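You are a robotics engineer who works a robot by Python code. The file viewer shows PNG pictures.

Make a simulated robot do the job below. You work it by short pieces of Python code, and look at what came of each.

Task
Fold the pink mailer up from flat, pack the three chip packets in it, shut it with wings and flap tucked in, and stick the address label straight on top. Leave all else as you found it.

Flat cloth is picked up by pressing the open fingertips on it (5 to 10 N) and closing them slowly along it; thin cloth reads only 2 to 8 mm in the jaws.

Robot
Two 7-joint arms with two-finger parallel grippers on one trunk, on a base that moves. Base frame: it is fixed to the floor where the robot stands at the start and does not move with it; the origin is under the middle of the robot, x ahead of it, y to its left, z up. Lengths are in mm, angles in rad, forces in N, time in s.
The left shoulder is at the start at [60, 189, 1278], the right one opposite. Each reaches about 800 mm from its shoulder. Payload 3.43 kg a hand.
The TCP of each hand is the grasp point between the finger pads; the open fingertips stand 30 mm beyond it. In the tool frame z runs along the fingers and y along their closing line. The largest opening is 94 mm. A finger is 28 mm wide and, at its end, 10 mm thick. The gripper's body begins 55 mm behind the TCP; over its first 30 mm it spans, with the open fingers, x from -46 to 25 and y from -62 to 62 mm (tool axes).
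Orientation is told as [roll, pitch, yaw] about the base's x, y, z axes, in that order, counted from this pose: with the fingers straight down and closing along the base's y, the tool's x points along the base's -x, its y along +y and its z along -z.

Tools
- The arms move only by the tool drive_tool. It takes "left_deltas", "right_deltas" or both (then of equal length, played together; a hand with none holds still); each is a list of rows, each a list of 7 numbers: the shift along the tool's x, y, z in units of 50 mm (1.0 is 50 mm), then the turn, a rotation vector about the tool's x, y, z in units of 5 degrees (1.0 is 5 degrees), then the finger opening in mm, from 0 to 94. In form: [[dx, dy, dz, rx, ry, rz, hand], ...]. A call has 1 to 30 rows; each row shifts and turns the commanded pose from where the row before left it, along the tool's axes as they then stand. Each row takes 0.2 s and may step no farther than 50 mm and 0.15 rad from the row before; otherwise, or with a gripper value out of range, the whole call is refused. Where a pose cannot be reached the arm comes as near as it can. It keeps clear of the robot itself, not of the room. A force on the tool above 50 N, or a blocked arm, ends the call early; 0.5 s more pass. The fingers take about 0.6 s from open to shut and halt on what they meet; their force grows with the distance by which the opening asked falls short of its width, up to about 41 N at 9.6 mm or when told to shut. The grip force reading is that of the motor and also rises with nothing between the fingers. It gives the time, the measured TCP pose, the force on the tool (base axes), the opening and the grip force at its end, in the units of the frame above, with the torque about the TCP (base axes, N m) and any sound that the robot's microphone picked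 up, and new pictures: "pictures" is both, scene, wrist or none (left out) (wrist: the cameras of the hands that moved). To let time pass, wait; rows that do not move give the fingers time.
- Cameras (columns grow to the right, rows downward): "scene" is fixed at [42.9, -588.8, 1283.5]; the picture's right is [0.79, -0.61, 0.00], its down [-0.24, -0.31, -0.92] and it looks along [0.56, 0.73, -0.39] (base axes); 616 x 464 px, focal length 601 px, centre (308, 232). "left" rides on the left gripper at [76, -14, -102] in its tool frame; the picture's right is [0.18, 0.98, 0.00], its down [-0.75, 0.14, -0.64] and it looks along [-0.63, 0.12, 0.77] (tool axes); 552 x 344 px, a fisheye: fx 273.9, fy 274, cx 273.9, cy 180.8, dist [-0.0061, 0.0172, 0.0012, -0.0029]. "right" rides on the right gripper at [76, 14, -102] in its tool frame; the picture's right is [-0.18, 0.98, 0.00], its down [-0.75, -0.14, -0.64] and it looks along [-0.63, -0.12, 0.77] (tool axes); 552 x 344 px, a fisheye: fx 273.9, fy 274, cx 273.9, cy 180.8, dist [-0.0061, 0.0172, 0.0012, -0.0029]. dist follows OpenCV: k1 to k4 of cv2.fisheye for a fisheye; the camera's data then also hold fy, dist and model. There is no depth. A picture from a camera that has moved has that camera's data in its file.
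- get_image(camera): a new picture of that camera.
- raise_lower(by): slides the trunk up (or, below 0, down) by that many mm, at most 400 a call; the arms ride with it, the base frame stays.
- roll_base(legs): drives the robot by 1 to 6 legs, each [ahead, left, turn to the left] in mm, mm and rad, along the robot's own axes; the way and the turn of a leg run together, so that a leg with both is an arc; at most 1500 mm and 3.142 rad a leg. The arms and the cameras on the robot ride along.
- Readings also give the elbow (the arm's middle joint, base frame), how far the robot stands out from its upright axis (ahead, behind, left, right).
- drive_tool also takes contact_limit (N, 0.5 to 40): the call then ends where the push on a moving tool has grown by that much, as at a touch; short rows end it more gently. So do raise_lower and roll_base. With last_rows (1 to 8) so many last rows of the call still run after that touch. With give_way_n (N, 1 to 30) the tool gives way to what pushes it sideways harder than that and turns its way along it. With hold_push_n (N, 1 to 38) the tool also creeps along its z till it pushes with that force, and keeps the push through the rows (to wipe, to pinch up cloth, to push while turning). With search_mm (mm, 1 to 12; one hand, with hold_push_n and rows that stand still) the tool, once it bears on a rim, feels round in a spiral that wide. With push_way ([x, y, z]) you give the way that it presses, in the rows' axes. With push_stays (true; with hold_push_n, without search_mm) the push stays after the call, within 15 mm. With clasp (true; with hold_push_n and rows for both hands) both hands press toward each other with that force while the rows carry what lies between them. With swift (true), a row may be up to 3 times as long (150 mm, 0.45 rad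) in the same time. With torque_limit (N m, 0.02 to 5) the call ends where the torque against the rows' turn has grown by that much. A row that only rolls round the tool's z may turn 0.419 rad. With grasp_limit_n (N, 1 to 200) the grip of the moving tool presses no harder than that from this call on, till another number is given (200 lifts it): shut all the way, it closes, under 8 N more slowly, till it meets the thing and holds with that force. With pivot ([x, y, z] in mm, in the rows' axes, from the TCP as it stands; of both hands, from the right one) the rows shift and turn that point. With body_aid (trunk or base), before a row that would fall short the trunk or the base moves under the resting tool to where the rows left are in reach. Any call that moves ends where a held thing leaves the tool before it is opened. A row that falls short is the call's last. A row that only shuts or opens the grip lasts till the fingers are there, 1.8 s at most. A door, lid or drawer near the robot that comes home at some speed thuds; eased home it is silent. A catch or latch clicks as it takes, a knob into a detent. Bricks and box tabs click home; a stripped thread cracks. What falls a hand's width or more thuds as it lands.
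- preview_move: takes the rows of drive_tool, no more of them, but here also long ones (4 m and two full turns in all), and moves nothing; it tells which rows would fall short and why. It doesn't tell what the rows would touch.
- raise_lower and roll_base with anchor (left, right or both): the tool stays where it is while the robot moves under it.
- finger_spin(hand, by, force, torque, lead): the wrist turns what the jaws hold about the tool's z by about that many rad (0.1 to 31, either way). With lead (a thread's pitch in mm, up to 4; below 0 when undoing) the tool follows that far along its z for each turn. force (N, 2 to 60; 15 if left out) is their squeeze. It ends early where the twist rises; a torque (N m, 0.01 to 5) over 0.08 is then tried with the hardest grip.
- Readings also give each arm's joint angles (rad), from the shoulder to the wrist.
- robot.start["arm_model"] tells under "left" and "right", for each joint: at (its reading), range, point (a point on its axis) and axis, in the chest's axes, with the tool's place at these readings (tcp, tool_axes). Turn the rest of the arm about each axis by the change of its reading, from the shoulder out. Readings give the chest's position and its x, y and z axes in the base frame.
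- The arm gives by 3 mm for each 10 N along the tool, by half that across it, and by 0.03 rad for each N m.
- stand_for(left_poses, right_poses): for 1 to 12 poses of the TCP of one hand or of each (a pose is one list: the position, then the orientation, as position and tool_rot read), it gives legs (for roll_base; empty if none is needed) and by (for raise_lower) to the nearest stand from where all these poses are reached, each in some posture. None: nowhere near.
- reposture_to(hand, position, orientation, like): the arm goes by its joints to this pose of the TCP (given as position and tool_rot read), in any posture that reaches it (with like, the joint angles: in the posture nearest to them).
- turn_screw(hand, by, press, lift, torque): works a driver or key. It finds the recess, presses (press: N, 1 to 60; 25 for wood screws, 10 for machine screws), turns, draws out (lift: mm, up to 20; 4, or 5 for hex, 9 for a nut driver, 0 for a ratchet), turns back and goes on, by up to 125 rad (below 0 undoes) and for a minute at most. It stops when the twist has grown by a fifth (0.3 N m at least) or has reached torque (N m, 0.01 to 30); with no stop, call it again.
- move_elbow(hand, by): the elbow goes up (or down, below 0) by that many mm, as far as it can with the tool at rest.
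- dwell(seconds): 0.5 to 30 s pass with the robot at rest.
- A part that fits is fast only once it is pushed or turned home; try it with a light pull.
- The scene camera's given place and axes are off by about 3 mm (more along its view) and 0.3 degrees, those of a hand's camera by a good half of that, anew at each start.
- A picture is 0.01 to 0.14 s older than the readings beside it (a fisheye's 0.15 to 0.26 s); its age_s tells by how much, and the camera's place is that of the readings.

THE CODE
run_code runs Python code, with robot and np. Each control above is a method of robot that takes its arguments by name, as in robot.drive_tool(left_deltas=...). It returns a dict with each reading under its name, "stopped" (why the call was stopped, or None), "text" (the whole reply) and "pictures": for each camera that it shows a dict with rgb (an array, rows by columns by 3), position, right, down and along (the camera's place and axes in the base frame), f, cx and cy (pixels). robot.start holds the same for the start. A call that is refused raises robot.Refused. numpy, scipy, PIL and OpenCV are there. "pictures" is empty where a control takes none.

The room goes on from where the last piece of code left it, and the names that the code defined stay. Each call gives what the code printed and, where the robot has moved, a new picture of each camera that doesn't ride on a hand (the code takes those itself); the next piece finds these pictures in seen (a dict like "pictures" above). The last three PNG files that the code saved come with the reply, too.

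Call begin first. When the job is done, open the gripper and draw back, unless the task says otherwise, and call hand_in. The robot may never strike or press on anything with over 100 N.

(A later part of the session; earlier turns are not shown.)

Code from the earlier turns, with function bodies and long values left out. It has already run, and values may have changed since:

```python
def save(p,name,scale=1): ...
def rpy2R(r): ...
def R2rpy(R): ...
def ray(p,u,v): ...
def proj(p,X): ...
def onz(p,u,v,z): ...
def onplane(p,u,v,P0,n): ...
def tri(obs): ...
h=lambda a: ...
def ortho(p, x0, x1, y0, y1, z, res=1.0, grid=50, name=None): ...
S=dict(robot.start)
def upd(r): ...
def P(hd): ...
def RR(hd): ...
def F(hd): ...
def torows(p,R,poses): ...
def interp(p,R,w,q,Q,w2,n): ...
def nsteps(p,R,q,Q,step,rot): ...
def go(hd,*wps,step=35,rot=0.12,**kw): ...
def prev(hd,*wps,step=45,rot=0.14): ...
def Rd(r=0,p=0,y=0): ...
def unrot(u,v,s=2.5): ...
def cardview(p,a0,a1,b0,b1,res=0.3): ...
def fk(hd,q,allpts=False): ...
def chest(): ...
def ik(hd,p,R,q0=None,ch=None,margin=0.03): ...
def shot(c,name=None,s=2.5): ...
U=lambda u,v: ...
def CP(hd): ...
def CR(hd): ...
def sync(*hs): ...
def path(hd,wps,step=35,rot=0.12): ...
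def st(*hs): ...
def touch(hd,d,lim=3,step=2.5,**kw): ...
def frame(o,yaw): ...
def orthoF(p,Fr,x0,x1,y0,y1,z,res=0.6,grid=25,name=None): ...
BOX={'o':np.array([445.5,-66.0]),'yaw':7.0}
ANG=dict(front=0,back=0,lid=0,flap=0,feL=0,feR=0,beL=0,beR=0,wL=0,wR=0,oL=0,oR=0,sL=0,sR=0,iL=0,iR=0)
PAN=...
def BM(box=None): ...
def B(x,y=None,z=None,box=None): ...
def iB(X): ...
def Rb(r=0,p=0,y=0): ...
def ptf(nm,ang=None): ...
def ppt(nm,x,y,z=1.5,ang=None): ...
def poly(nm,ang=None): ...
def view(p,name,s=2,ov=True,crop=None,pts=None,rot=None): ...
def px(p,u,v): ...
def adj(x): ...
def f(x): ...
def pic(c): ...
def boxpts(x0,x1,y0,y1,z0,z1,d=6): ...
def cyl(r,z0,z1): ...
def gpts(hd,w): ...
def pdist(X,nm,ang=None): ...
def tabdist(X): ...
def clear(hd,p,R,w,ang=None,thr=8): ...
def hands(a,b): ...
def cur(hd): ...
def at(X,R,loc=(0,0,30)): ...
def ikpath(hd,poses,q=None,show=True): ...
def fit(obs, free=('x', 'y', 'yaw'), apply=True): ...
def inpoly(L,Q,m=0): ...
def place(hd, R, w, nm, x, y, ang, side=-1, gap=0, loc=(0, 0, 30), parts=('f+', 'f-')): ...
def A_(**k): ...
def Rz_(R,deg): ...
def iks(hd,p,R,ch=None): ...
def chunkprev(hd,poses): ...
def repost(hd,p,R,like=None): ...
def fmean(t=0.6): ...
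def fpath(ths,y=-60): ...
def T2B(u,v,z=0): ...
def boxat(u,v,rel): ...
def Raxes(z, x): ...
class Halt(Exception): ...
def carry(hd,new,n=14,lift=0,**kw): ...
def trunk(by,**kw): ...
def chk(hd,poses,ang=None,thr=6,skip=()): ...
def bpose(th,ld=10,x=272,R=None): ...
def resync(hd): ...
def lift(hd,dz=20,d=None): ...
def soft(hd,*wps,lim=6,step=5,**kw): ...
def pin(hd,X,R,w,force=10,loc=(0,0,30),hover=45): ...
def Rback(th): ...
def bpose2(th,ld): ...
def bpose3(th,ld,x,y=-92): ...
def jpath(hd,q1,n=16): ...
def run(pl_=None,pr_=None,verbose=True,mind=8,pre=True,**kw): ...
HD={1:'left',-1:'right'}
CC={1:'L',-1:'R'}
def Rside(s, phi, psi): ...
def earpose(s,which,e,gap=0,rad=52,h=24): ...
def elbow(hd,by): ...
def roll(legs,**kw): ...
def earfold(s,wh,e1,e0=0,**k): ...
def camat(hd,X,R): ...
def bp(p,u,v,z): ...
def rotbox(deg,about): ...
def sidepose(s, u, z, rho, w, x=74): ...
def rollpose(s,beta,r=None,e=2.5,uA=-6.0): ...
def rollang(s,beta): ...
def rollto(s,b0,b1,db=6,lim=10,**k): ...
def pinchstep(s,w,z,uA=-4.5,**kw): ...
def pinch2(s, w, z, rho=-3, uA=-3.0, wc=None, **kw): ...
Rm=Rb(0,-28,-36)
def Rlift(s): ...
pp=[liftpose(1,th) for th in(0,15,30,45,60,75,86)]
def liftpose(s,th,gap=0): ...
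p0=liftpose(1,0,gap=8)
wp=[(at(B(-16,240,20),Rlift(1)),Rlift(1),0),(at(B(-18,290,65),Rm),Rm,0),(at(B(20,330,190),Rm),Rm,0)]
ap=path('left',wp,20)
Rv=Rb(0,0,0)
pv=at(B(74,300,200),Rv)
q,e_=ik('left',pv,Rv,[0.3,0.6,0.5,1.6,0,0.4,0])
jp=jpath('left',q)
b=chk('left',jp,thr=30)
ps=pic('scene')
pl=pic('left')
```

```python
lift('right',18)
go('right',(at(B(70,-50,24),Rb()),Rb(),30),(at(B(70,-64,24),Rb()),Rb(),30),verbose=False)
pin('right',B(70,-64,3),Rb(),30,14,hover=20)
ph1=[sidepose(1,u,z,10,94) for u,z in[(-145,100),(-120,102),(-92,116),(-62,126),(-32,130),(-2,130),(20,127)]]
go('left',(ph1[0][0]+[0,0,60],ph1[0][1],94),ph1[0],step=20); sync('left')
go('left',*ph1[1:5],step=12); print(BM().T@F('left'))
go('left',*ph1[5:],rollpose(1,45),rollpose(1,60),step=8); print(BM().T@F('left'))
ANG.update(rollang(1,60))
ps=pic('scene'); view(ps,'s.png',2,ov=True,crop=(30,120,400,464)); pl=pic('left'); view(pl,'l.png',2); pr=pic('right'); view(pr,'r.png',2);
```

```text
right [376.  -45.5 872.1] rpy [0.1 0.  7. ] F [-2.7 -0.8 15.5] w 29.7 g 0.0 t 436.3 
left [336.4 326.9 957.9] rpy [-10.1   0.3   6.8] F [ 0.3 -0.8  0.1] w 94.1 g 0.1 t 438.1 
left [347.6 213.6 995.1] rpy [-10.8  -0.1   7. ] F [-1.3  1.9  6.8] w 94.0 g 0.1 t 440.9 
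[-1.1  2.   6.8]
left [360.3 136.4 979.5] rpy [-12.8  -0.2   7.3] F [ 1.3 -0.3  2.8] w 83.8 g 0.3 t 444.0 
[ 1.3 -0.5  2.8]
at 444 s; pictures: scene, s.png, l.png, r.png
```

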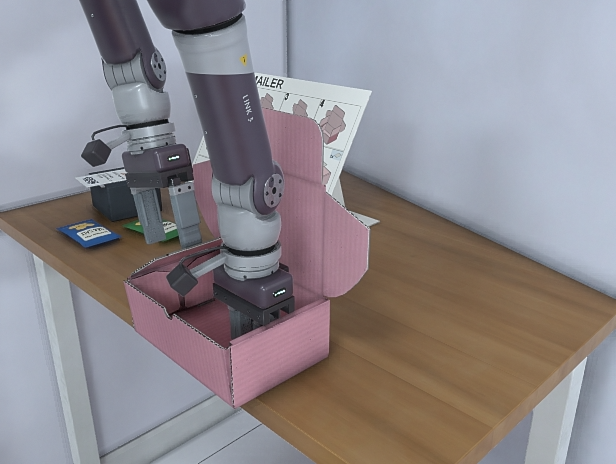

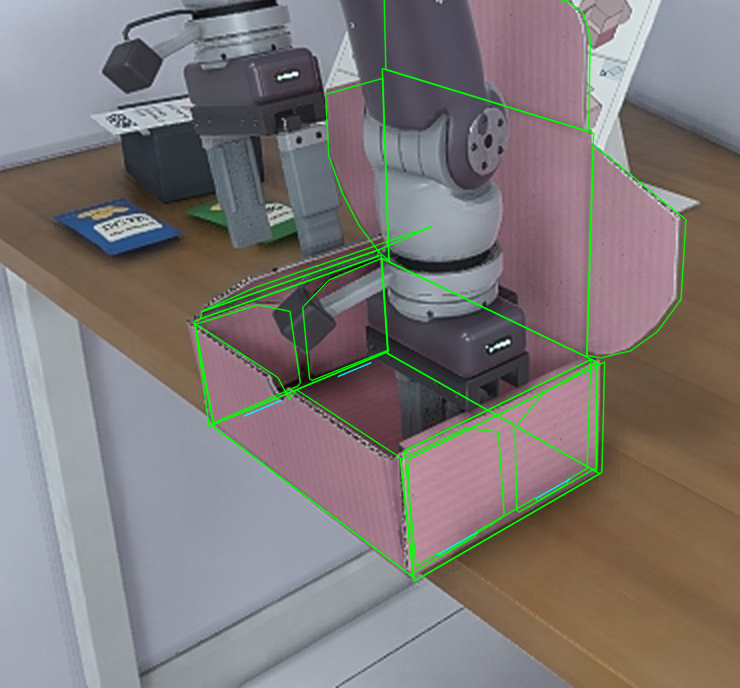

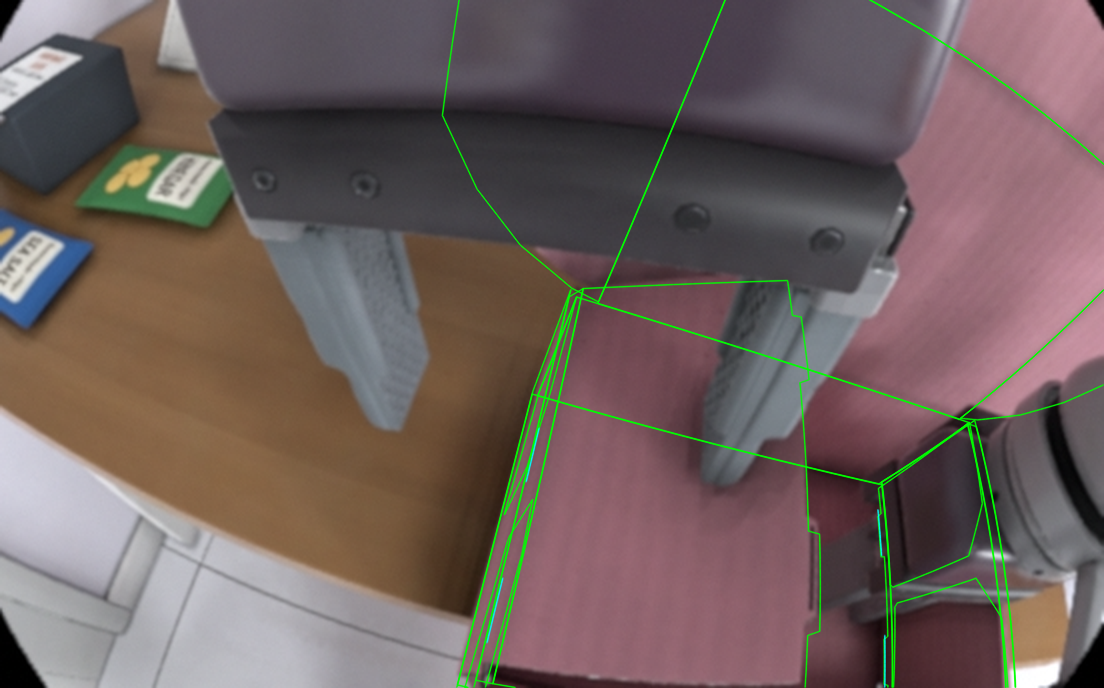

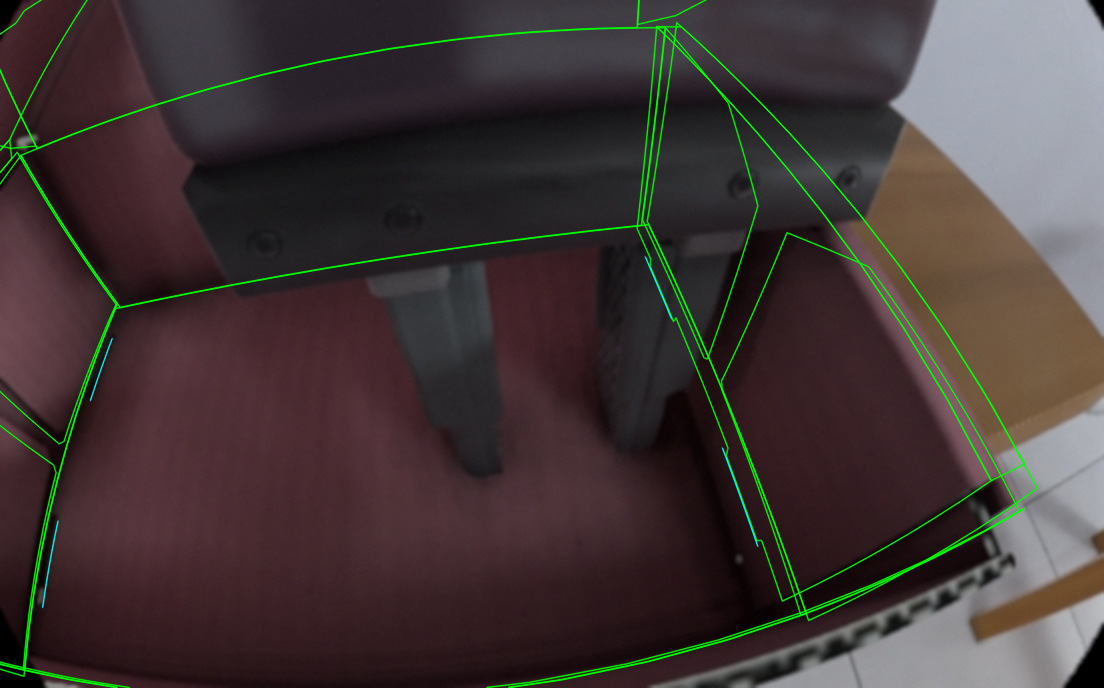

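```python
BOX['o']=B(0,2,0)[:2]
rollto(1,60,96); rollto(1,96,120)
ps=pic('scene'); view(ps,'s1.png',3,ov=False,crop=(90,200,370,420))
rollto(1,120,150,uA=-5.5)
ps=pic('scene'); view(ps,'s.png',3,ov=False,crop=(90,200,370,420)); pl=pic('left'); view(pl,'l.png',2);
```

```text
left [361.2 114.2 945.1] rpy [-15.   -0.3   7.4] F [0.4 0.9 2.1] w 73.5 g 0.0 t 446.1 
96 [0.5 0.8 2.1]
left [362.  111.1 928.2] rpy [-11.2  -0.3   7.1] F [-2.1 -1.2  2.5] w 63.7 g 0.2 t 447.4 
120 [-2.2 -0.9  2.5]
left [361.9 116.4 906.2] rpy [-2.8 -0.3  7.3] F [ 0.3 -0.8  2.2] w 45.9 g 0.0 t 448.9 
150 [ 0.2 -0.8  2.2]
at 449 s; pictures: scene, s1.png, s.png, l.png
```

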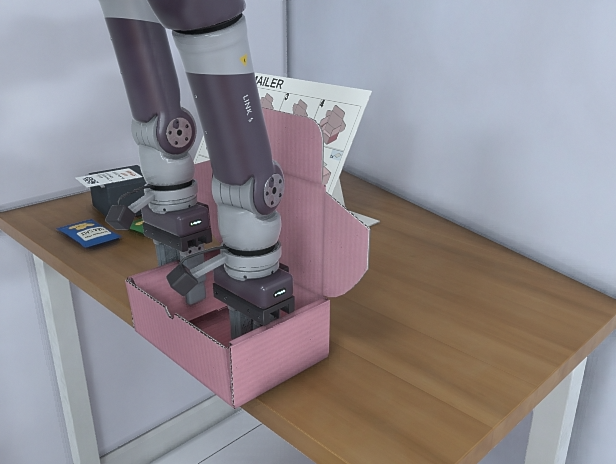

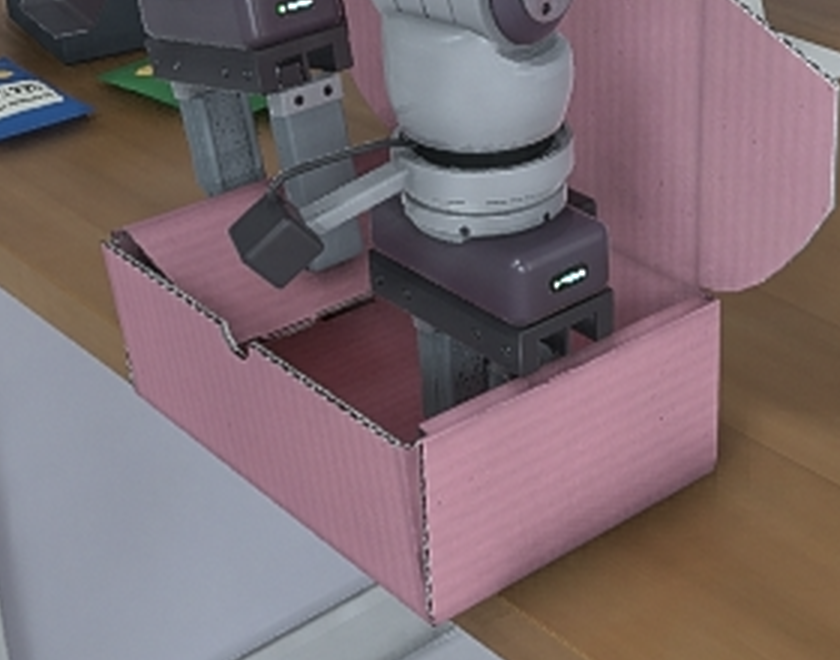

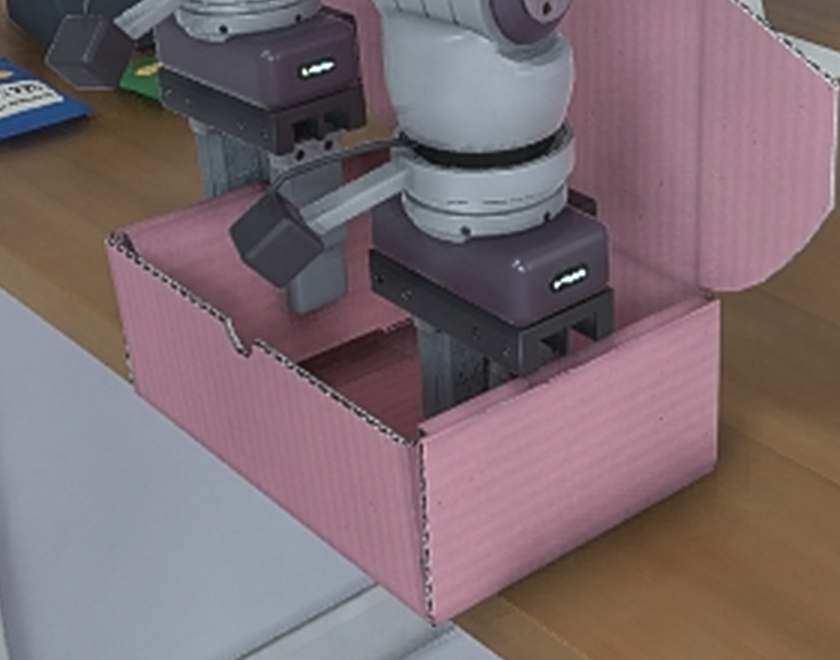

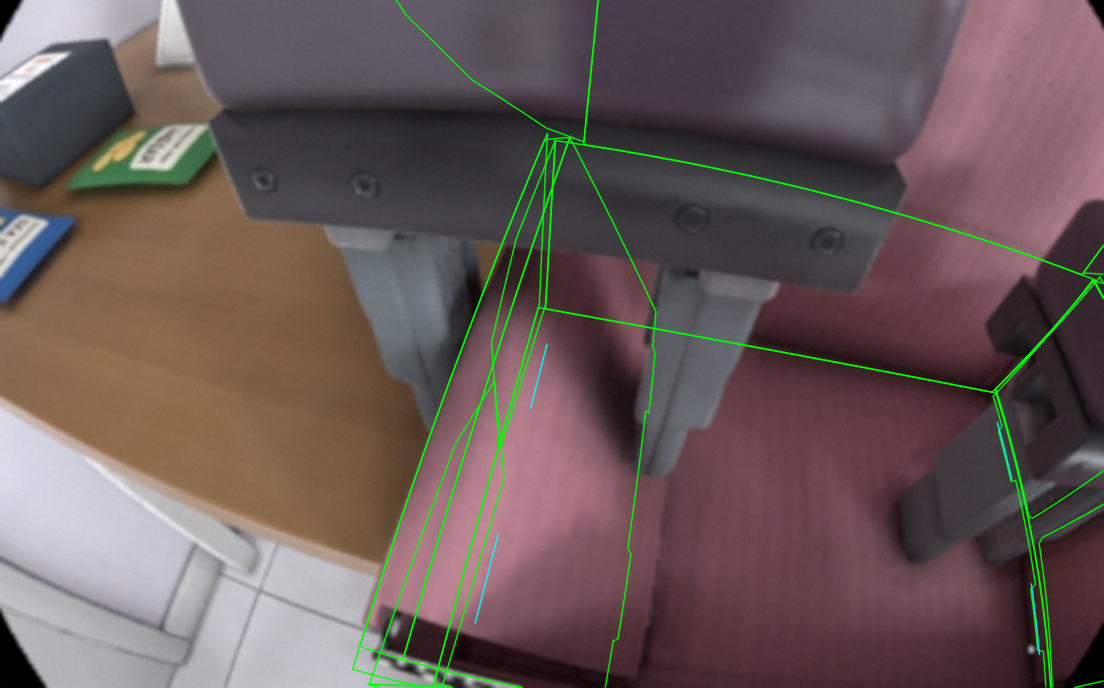

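```python
for w,wc,z,rho,uA in[(41,41,31,-1,-4.5),(36,36,28,-2,-4),(31,31,28,-3,-3.5),(27,26,29,-3,-3.5),(24,21,30,-3,-3.5),(20,16,31,-3,-3.5),(17,12.5,31,-3,-3.5),(15.5,9,31,-3,-3.5)]:
    pinch2(1,w,z,rho=rho,uA=uA,wc=wc)
    if np.linalg.norm(F('left'))>14: break
pl=pic('left'); view(pl,'l.png',2.5,ov=False); pr=pic('right'); view(pr,'r.png',5,ov=False,crop=(0,100,152,344));
```

```text
41 31 -> 40.9 g 0.3 F [-2.  -2.3  1. ] yz [96.7 64.1] 
36 28 -> 36.0 g 0.6 F [ 0.6 -0.6  1.3] yz [98.5 61.7] 
31 28 -> 32.0 g 2.1 F [-3.  -5.2  3. ] yz [100.7  61. ] 
27 29 -> 28.4 g 12.7 F [ 1.9 -4.3  3.6] yz [101.8  60.4] 
24 30 -> 25.2 g 17.9 F [ 0.1 -8.5  0. ] yz [105.   61.9] 
20 31 -> 18.5 g 15.5 F [-1.1 -3.9  2.5] yz [107.  63.] 
17 31 -> 16.9 g 18.0 F [-1.  -4.2  3.3] yz [107.9  63.8] 
15.5 31 -> 14.1 g 24.2 F [-2.9 -1.8  3.2] yz [110.5  64.5]
at 454 s; pictures: scene, l.png, r.png
```

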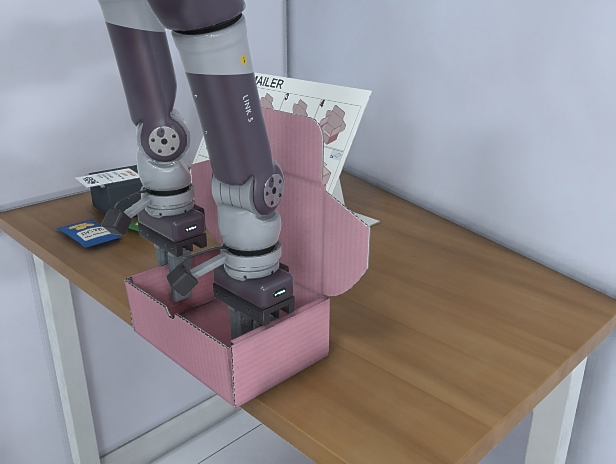

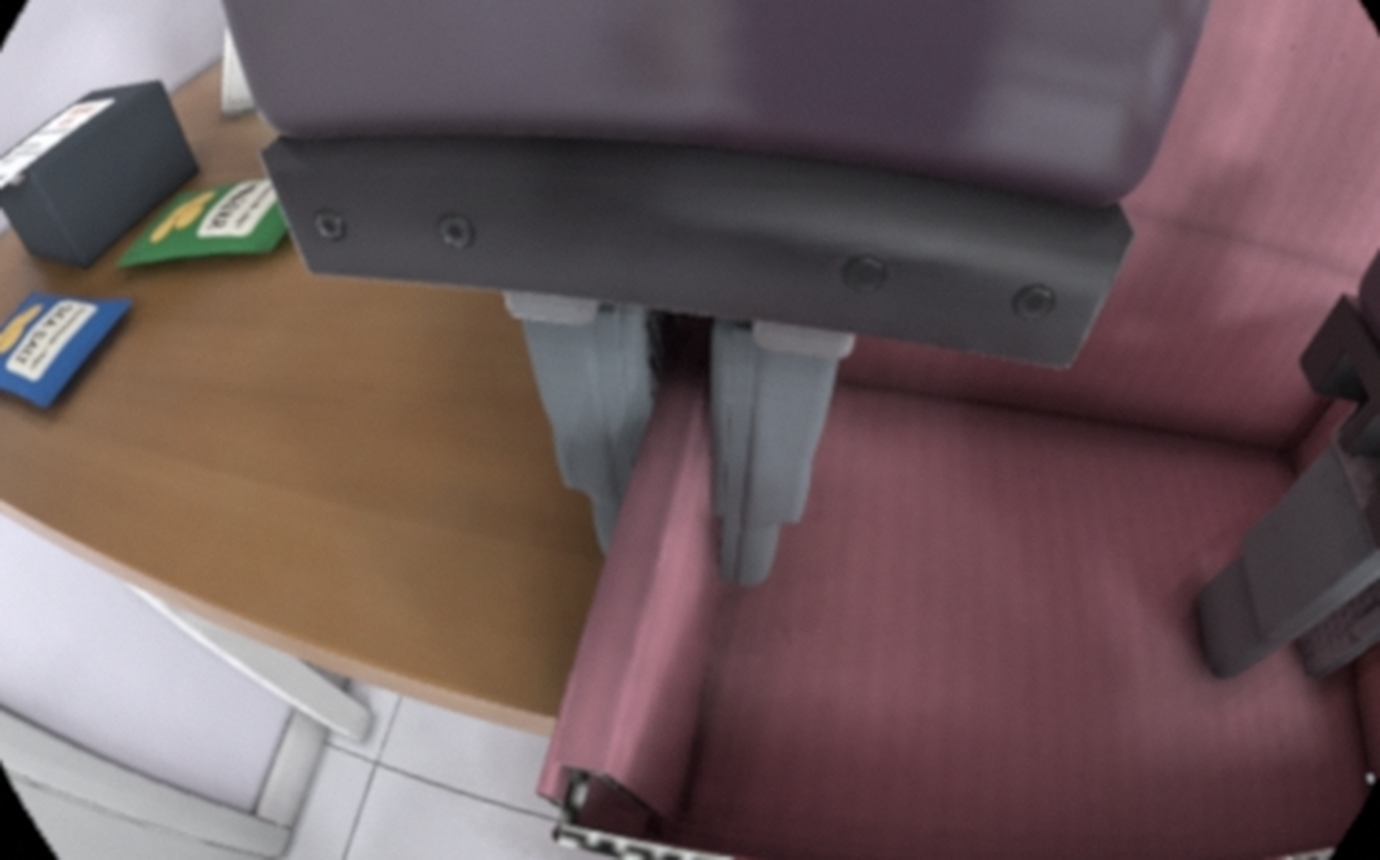

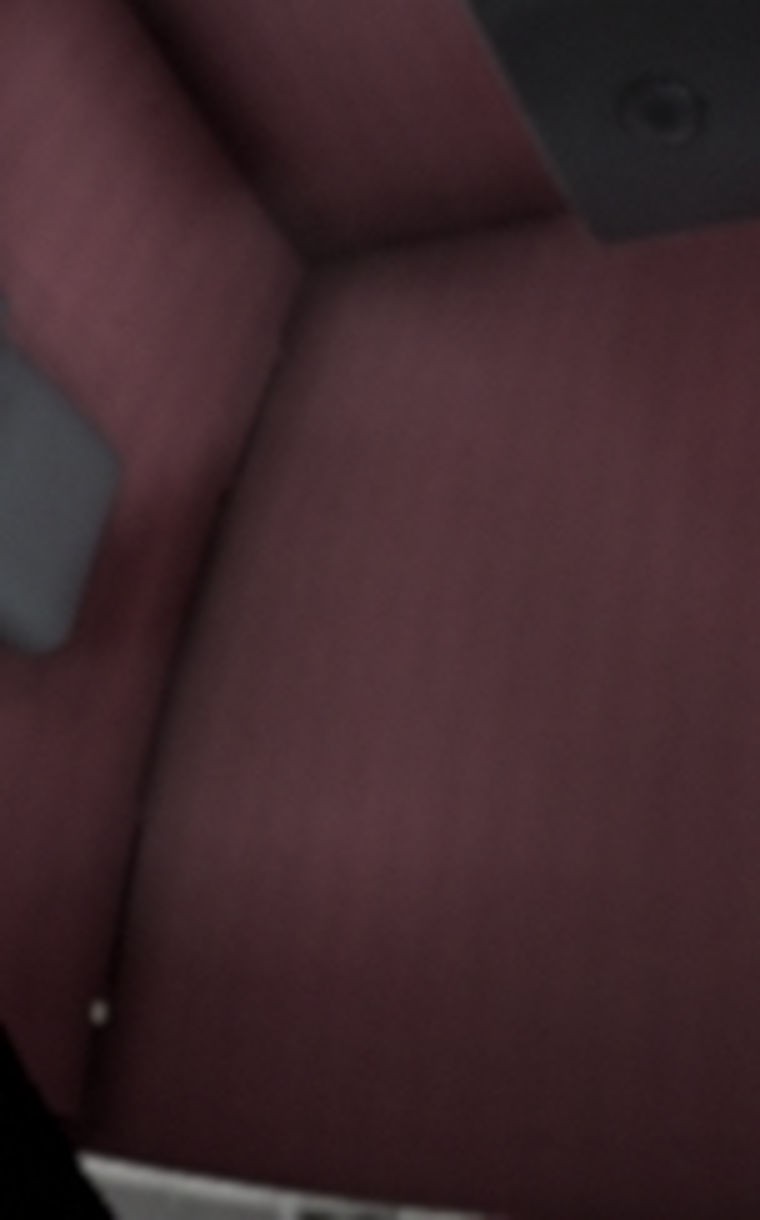

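```python
r=go('left',(None,None,2),(None,None,2),(None,None,2))
pr=pic('right'); view(pr,'r1.png',5,ov=False,crop=(0,100,152,344))
r=go('left',(None,None,9),(None,None,9))
for i in range(7):
    r=go('left',(CP('left')+[0,0,-2.5],None),(None,None),verbose=False)
    print(BM().T@F('left'),S['left_width'],S['left_grip_force'],iB(P('left')),r.get('heard'))
    if F('left')[2]>30: break
pl=pic('left'); view(pl,'l.png',2.5,ov=False); pr=pic('right'); view(pr,'r.png',5,ov=False,crop=(0,100,152,344));
```

```text
left [358.7 130.5 903.1] rpy [ 1.6 -0.6  6.7] F [-0.8  0.2  3. ] w 12.9 g 41.6 t 454.8 
left [359.8 128.8 902.5] rpy [ 2.3 -0.6  7. ] F [-1.4  0.7  1.7] w 13.9 g 19.6 t 455.4 
[-3.4  1.6 11.8] 13.9 20.2 [ 74.3 109.1  63.9] None
[-3.4  2.6 15.8] 14.0 20.1 [ 74.3 109.1  63.5] None
  >> heard: click, click
[-3.2  4.1 21.8] 14.0 20.9 [ 72.1 110.5  61.8] click, click
[-1.   4.4 26.1] 14.0 20.4 [ 72.2 110.5  61.3] None
[-2.6  4.4 27.2] 13.8 20.9 [ 73.9 111.1  61.3] None
[-0.5  4.1 26.9] 13.7 20.7 [ 73.9 110.1  58.6] None
[-1.8  5.  28.8] 13.9 21.3 [ 74.6 110.8  55.6] None
at 459 s; pictures: scene, r1.png, l.png, r.png
```

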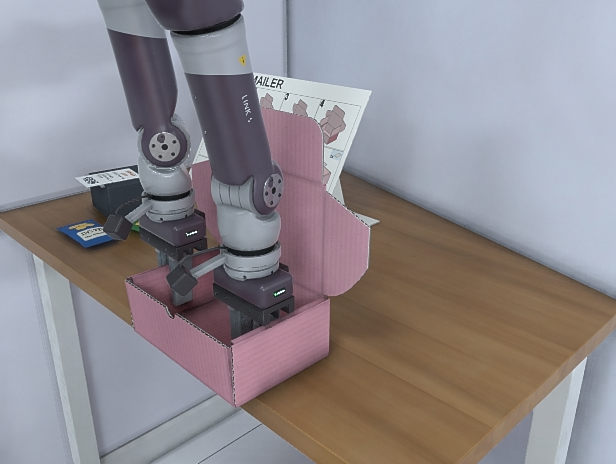

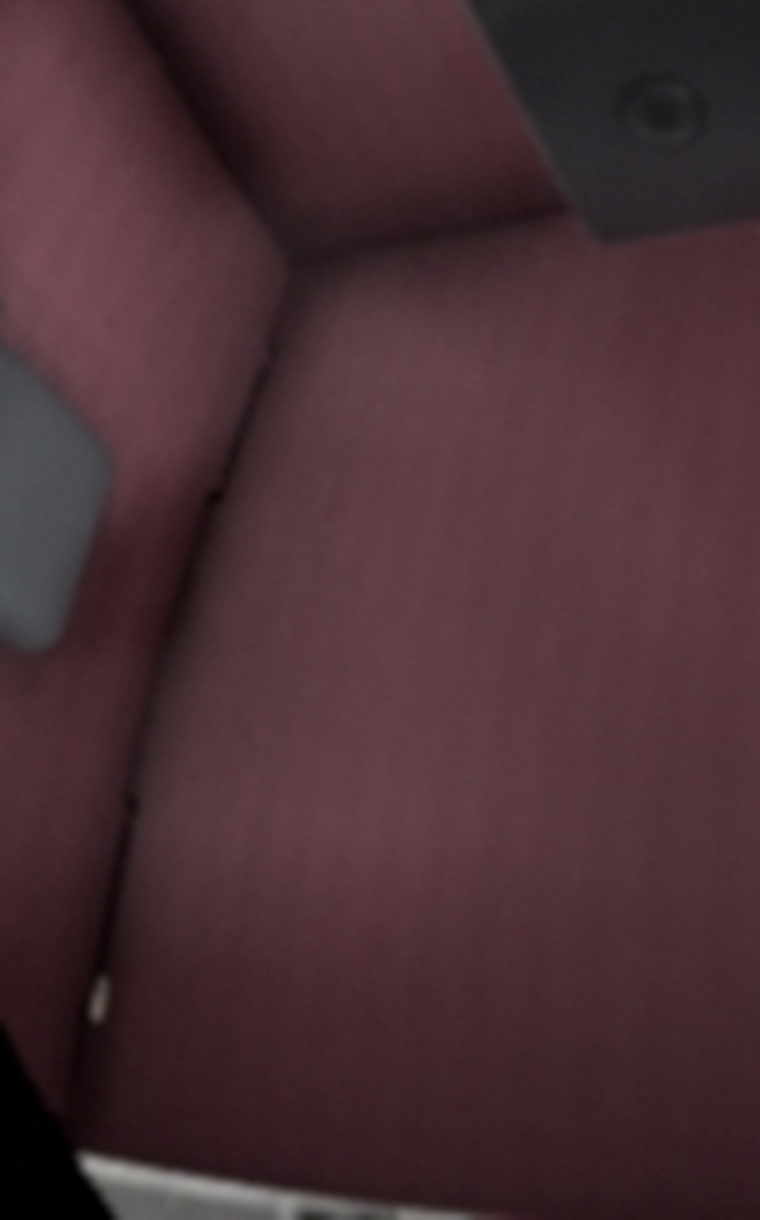

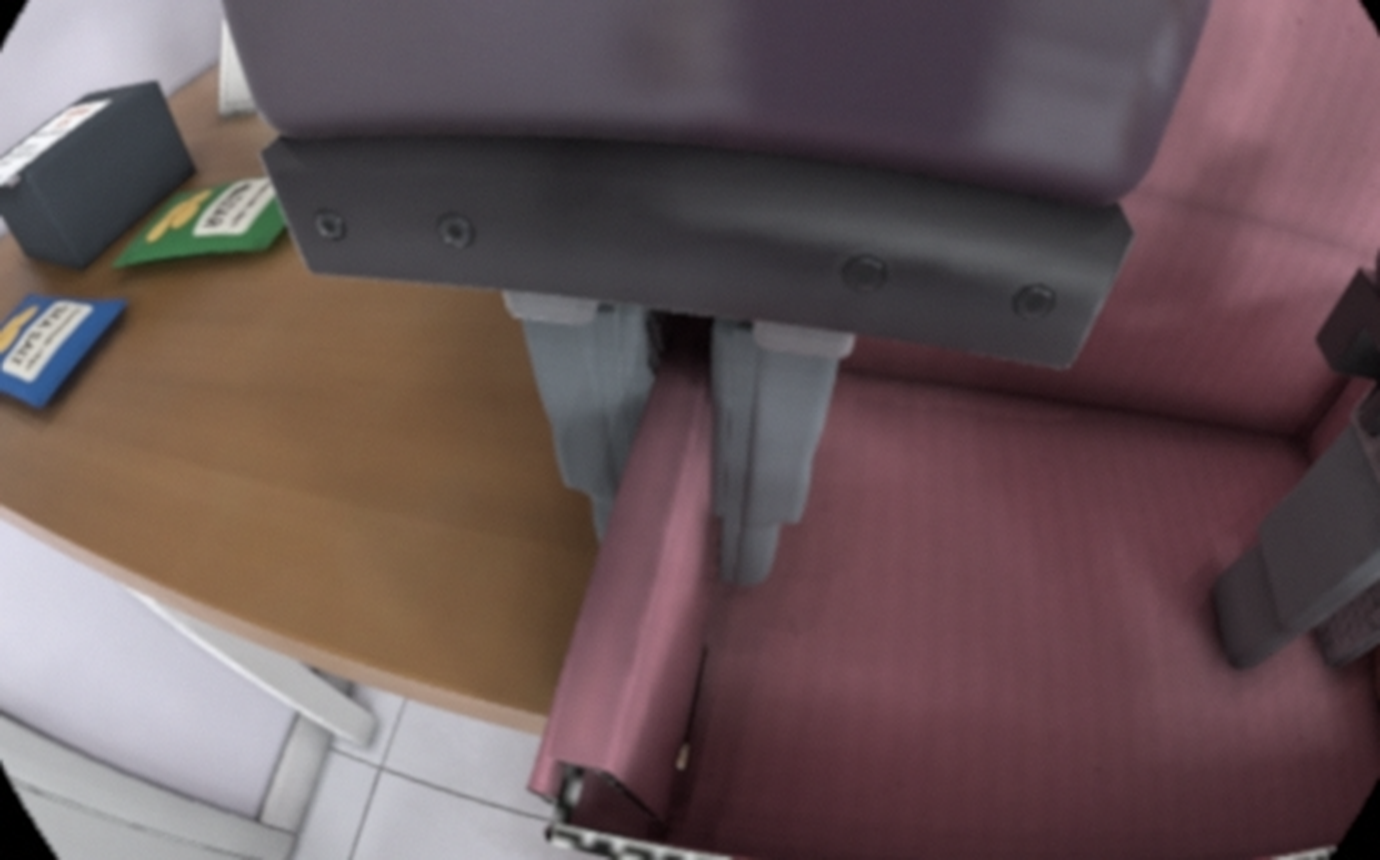

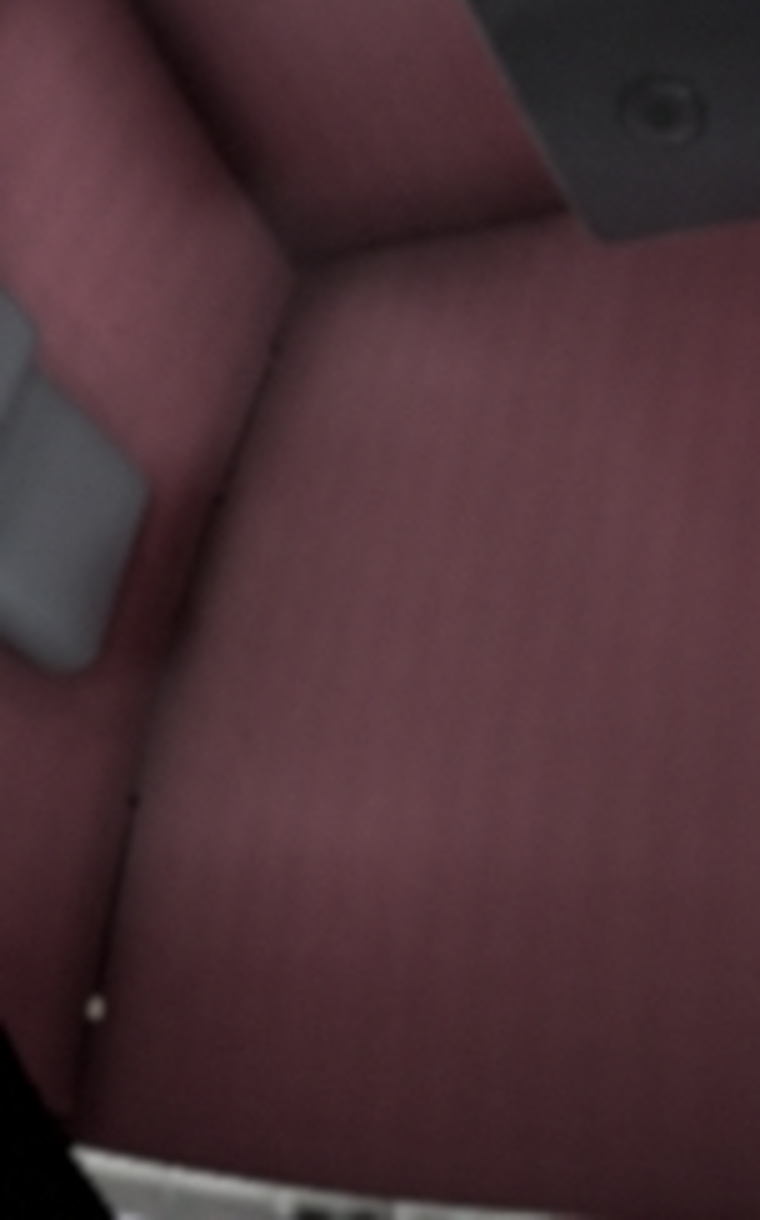

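```python
go('left',(CP('left')+[0,0,5],None),(None,None))
go('left',(None,None,22),(None,None,30),(None,None,40)); sync('left')
ANG.update(oL=89,sL=91,iL=90,feL=90,beL=90,front=88)
pr=pic('right'); view(pr,'r1.png',5,ov=False,crop=(0,100,152,344))
go('left',(CP('left')+[0,0,85],Rb()),(at(B(40,260,200),Rb()),Rb(),94),step=20); sync('left')
lift('right',15); go('right',(at(B(70,-60,110),Rb()),Rb(),30),(at(B(60,-20,150),Rb()),Rb(),94),step=20)
ps=pic('scene'); view(ps,'s.png',2,ov=True); pr=pic('right'); view(pr,'r.png',2.5,ov=False);
```

```text
left [359.9 130.5 893.7] rpy [ 1.8 -0.8  6.8] F [-1.4  0.5 13.2] w 13.7 g 20.3 t 460.0 
left [359.9 129.5 893. ] rpy [ 1.8 -0.6  6.6] F [-1.4 -0.3 -0.2] w 39.4 g 0.0 t 461.8 
left [ 308.1  271.5 1066.8] rpy [1.3 0.5 7.1] F [ 0.4 -0.5 -0.7] w 94.1 g 0.0 t 465.0 
right [ 360.5   -0.1 1018.2] rpy [-0.3 -0.2  6.9] F [-0.7 -0.5 -0.6] w 93.4 g 0.0 t 468.0
at 468 s; pictures: scene, r1.png, s.png, r.png
```

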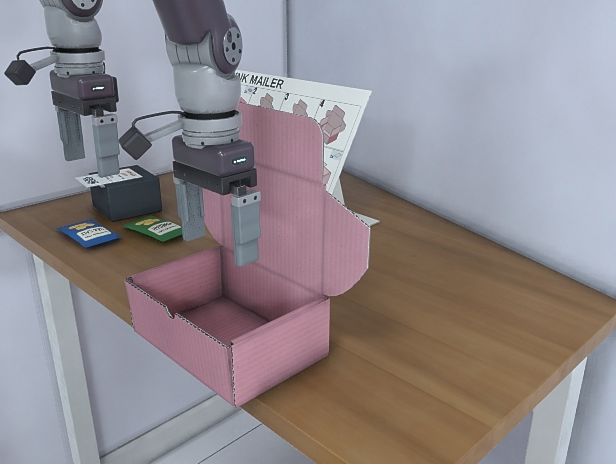

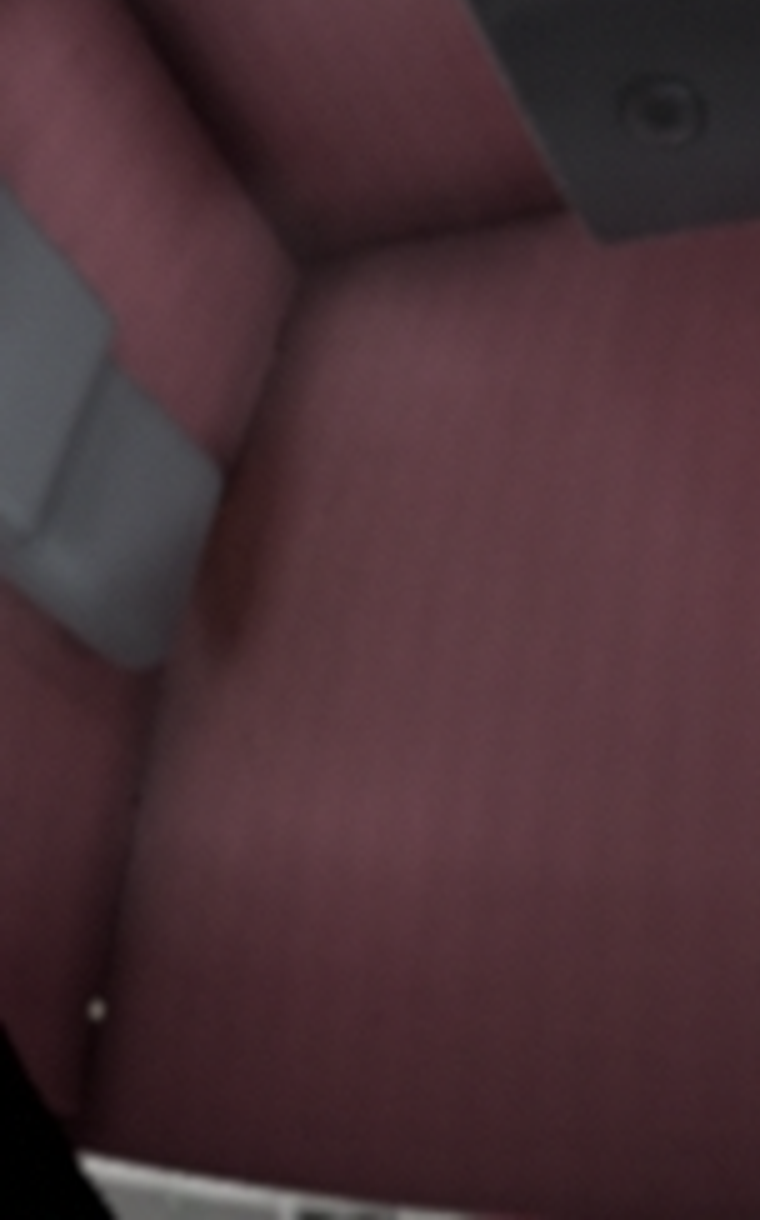

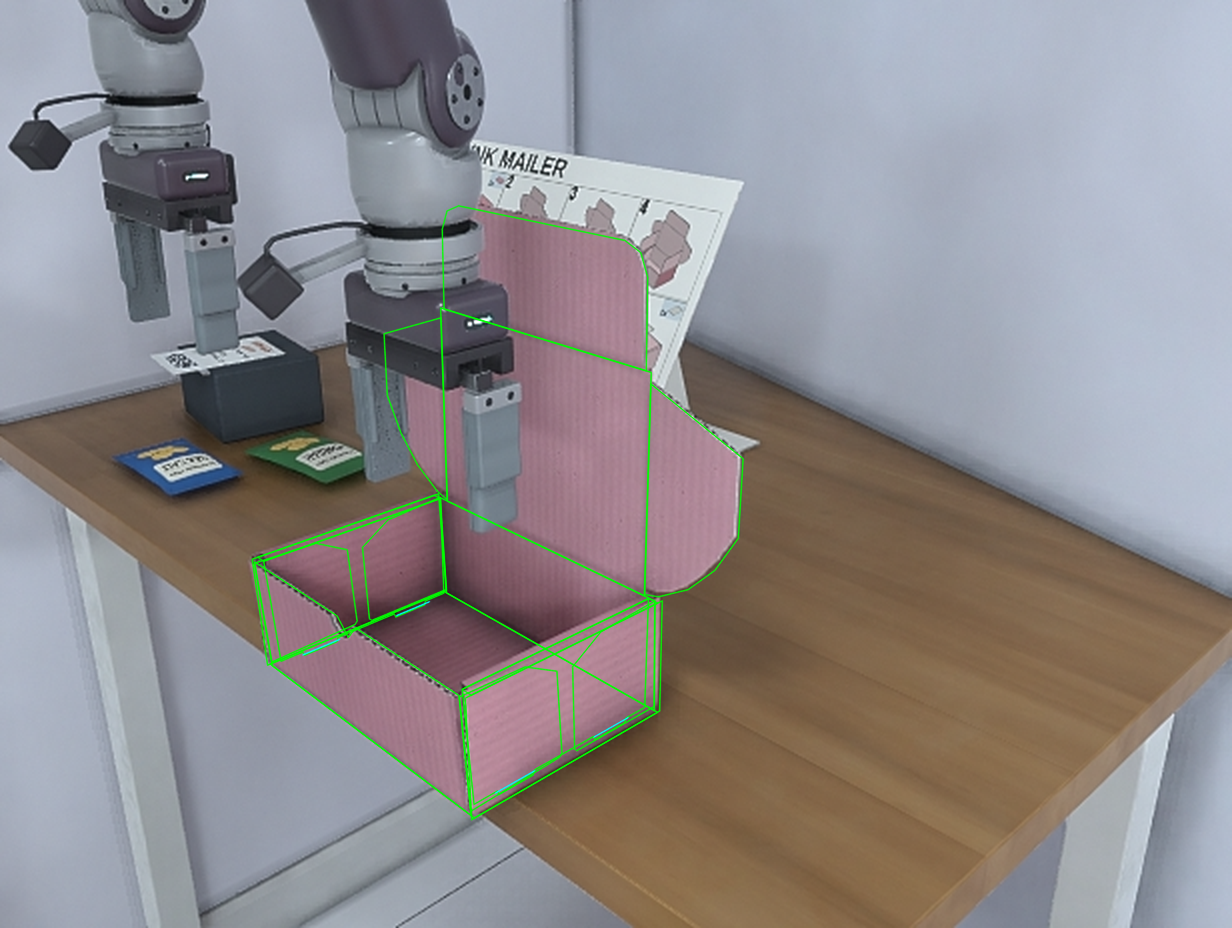

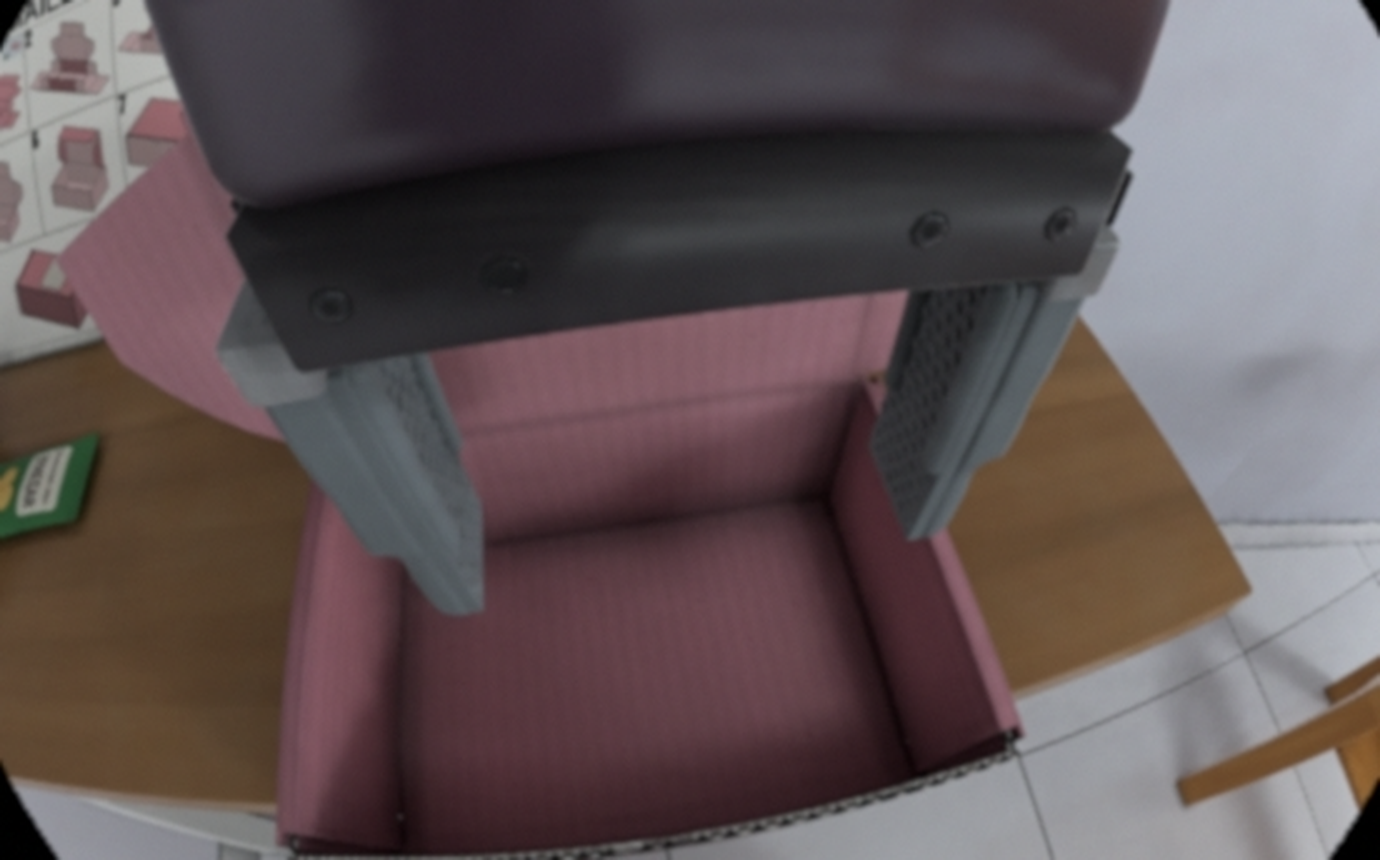

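```python
import inspect
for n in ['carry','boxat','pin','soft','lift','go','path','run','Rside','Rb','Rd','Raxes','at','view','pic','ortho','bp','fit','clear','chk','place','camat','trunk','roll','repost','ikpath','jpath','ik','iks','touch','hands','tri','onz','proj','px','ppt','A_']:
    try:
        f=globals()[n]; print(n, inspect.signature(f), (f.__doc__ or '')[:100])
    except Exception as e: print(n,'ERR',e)
print(BOX,ANG,PAN)
st()
p=pic('scene'); view(p,'s.png',2)
p=pic('right'); view(p,'r.png',2)
p=pic('left'); view(p,'l.png',2)
```

```text
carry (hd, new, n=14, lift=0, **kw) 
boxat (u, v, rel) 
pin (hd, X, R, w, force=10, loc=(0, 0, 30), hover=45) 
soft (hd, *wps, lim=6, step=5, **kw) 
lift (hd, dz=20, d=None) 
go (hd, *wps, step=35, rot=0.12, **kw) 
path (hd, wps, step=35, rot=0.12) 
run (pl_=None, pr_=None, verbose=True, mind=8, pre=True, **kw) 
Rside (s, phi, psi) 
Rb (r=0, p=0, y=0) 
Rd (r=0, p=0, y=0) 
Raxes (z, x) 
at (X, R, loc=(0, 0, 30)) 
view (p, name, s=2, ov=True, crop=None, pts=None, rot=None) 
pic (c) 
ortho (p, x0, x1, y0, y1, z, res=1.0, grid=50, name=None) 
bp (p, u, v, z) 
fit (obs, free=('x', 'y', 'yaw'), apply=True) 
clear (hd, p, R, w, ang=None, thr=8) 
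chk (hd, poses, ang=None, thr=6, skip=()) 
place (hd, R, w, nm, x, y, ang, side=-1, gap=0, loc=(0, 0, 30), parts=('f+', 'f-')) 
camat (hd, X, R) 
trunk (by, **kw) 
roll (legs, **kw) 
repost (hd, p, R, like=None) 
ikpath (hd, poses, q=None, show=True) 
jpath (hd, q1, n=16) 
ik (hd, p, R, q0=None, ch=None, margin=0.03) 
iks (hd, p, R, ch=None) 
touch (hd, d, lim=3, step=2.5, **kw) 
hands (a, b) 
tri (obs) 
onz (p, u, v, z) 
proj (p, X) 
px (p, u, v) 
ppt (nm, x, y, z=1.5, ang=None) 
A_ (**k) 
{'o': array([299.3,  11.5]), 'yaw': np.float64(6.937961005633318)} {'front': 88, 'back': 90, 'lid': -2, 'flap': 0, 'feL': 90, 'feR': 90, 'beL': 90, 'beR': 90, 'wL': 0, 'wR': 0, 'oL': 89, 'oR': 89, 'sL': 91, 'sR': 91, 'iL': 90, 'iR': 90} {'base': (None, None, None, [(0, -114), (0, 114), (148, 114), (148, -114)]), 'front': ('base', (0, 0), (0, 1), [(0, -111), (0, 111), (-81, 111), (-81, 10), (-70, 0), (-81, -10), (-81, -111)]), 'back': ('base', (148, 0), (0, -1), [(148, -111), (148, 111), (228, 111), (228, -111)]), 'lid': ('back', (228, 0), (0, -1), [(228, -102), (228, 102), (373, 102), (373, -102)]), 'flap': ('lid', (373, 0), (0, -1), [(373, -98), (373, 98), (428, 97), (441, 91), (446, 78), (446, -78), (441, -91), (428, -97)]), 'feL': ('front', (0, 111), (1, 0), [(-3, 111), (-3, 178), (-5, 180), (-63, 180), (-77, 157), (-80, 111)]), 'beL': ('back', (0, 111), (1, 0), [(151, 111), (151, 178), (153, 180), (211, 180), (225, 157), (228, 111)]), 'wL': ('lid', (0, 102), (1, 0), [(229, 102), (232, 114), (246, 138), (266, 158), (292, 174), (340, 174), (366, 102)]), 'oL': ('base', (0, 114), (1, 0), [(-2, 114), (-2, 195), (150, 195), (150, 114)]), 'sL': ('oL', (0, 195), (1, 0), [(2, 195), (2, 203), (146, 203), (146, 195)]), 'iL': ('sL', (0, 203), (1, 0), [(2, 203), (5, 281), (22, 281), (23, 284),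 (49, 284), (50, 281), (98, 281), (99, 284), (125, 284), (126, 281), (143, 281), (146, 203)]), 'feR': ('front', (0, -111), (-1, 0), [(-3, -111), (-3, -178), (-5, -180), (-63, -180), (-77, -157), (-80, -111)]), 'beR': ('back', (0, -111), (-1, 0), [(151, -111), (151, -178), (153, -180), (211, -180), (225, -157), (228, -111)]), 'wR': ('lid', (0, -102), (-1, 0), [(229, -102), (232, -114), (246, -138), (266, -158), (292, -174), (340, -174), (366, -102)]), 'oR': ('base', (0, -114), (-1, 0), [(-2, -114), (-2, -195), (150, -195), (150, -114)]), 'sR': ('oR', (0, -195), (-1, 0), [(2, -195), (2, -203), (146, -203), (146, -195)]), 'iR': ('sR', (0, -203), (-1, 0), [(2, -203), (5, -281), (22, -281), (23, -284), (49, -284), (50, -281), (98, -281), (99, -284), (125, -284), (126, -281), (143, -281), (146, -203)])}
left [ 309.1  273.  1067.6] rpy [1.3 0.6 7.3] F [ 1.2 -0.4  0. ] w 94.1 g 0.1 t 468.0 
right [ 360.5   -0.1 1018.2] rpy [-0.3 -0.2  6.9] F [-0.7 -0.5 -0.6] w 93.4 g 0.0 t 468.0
at 468 s; pictures: s.png, r.png, l.png
```

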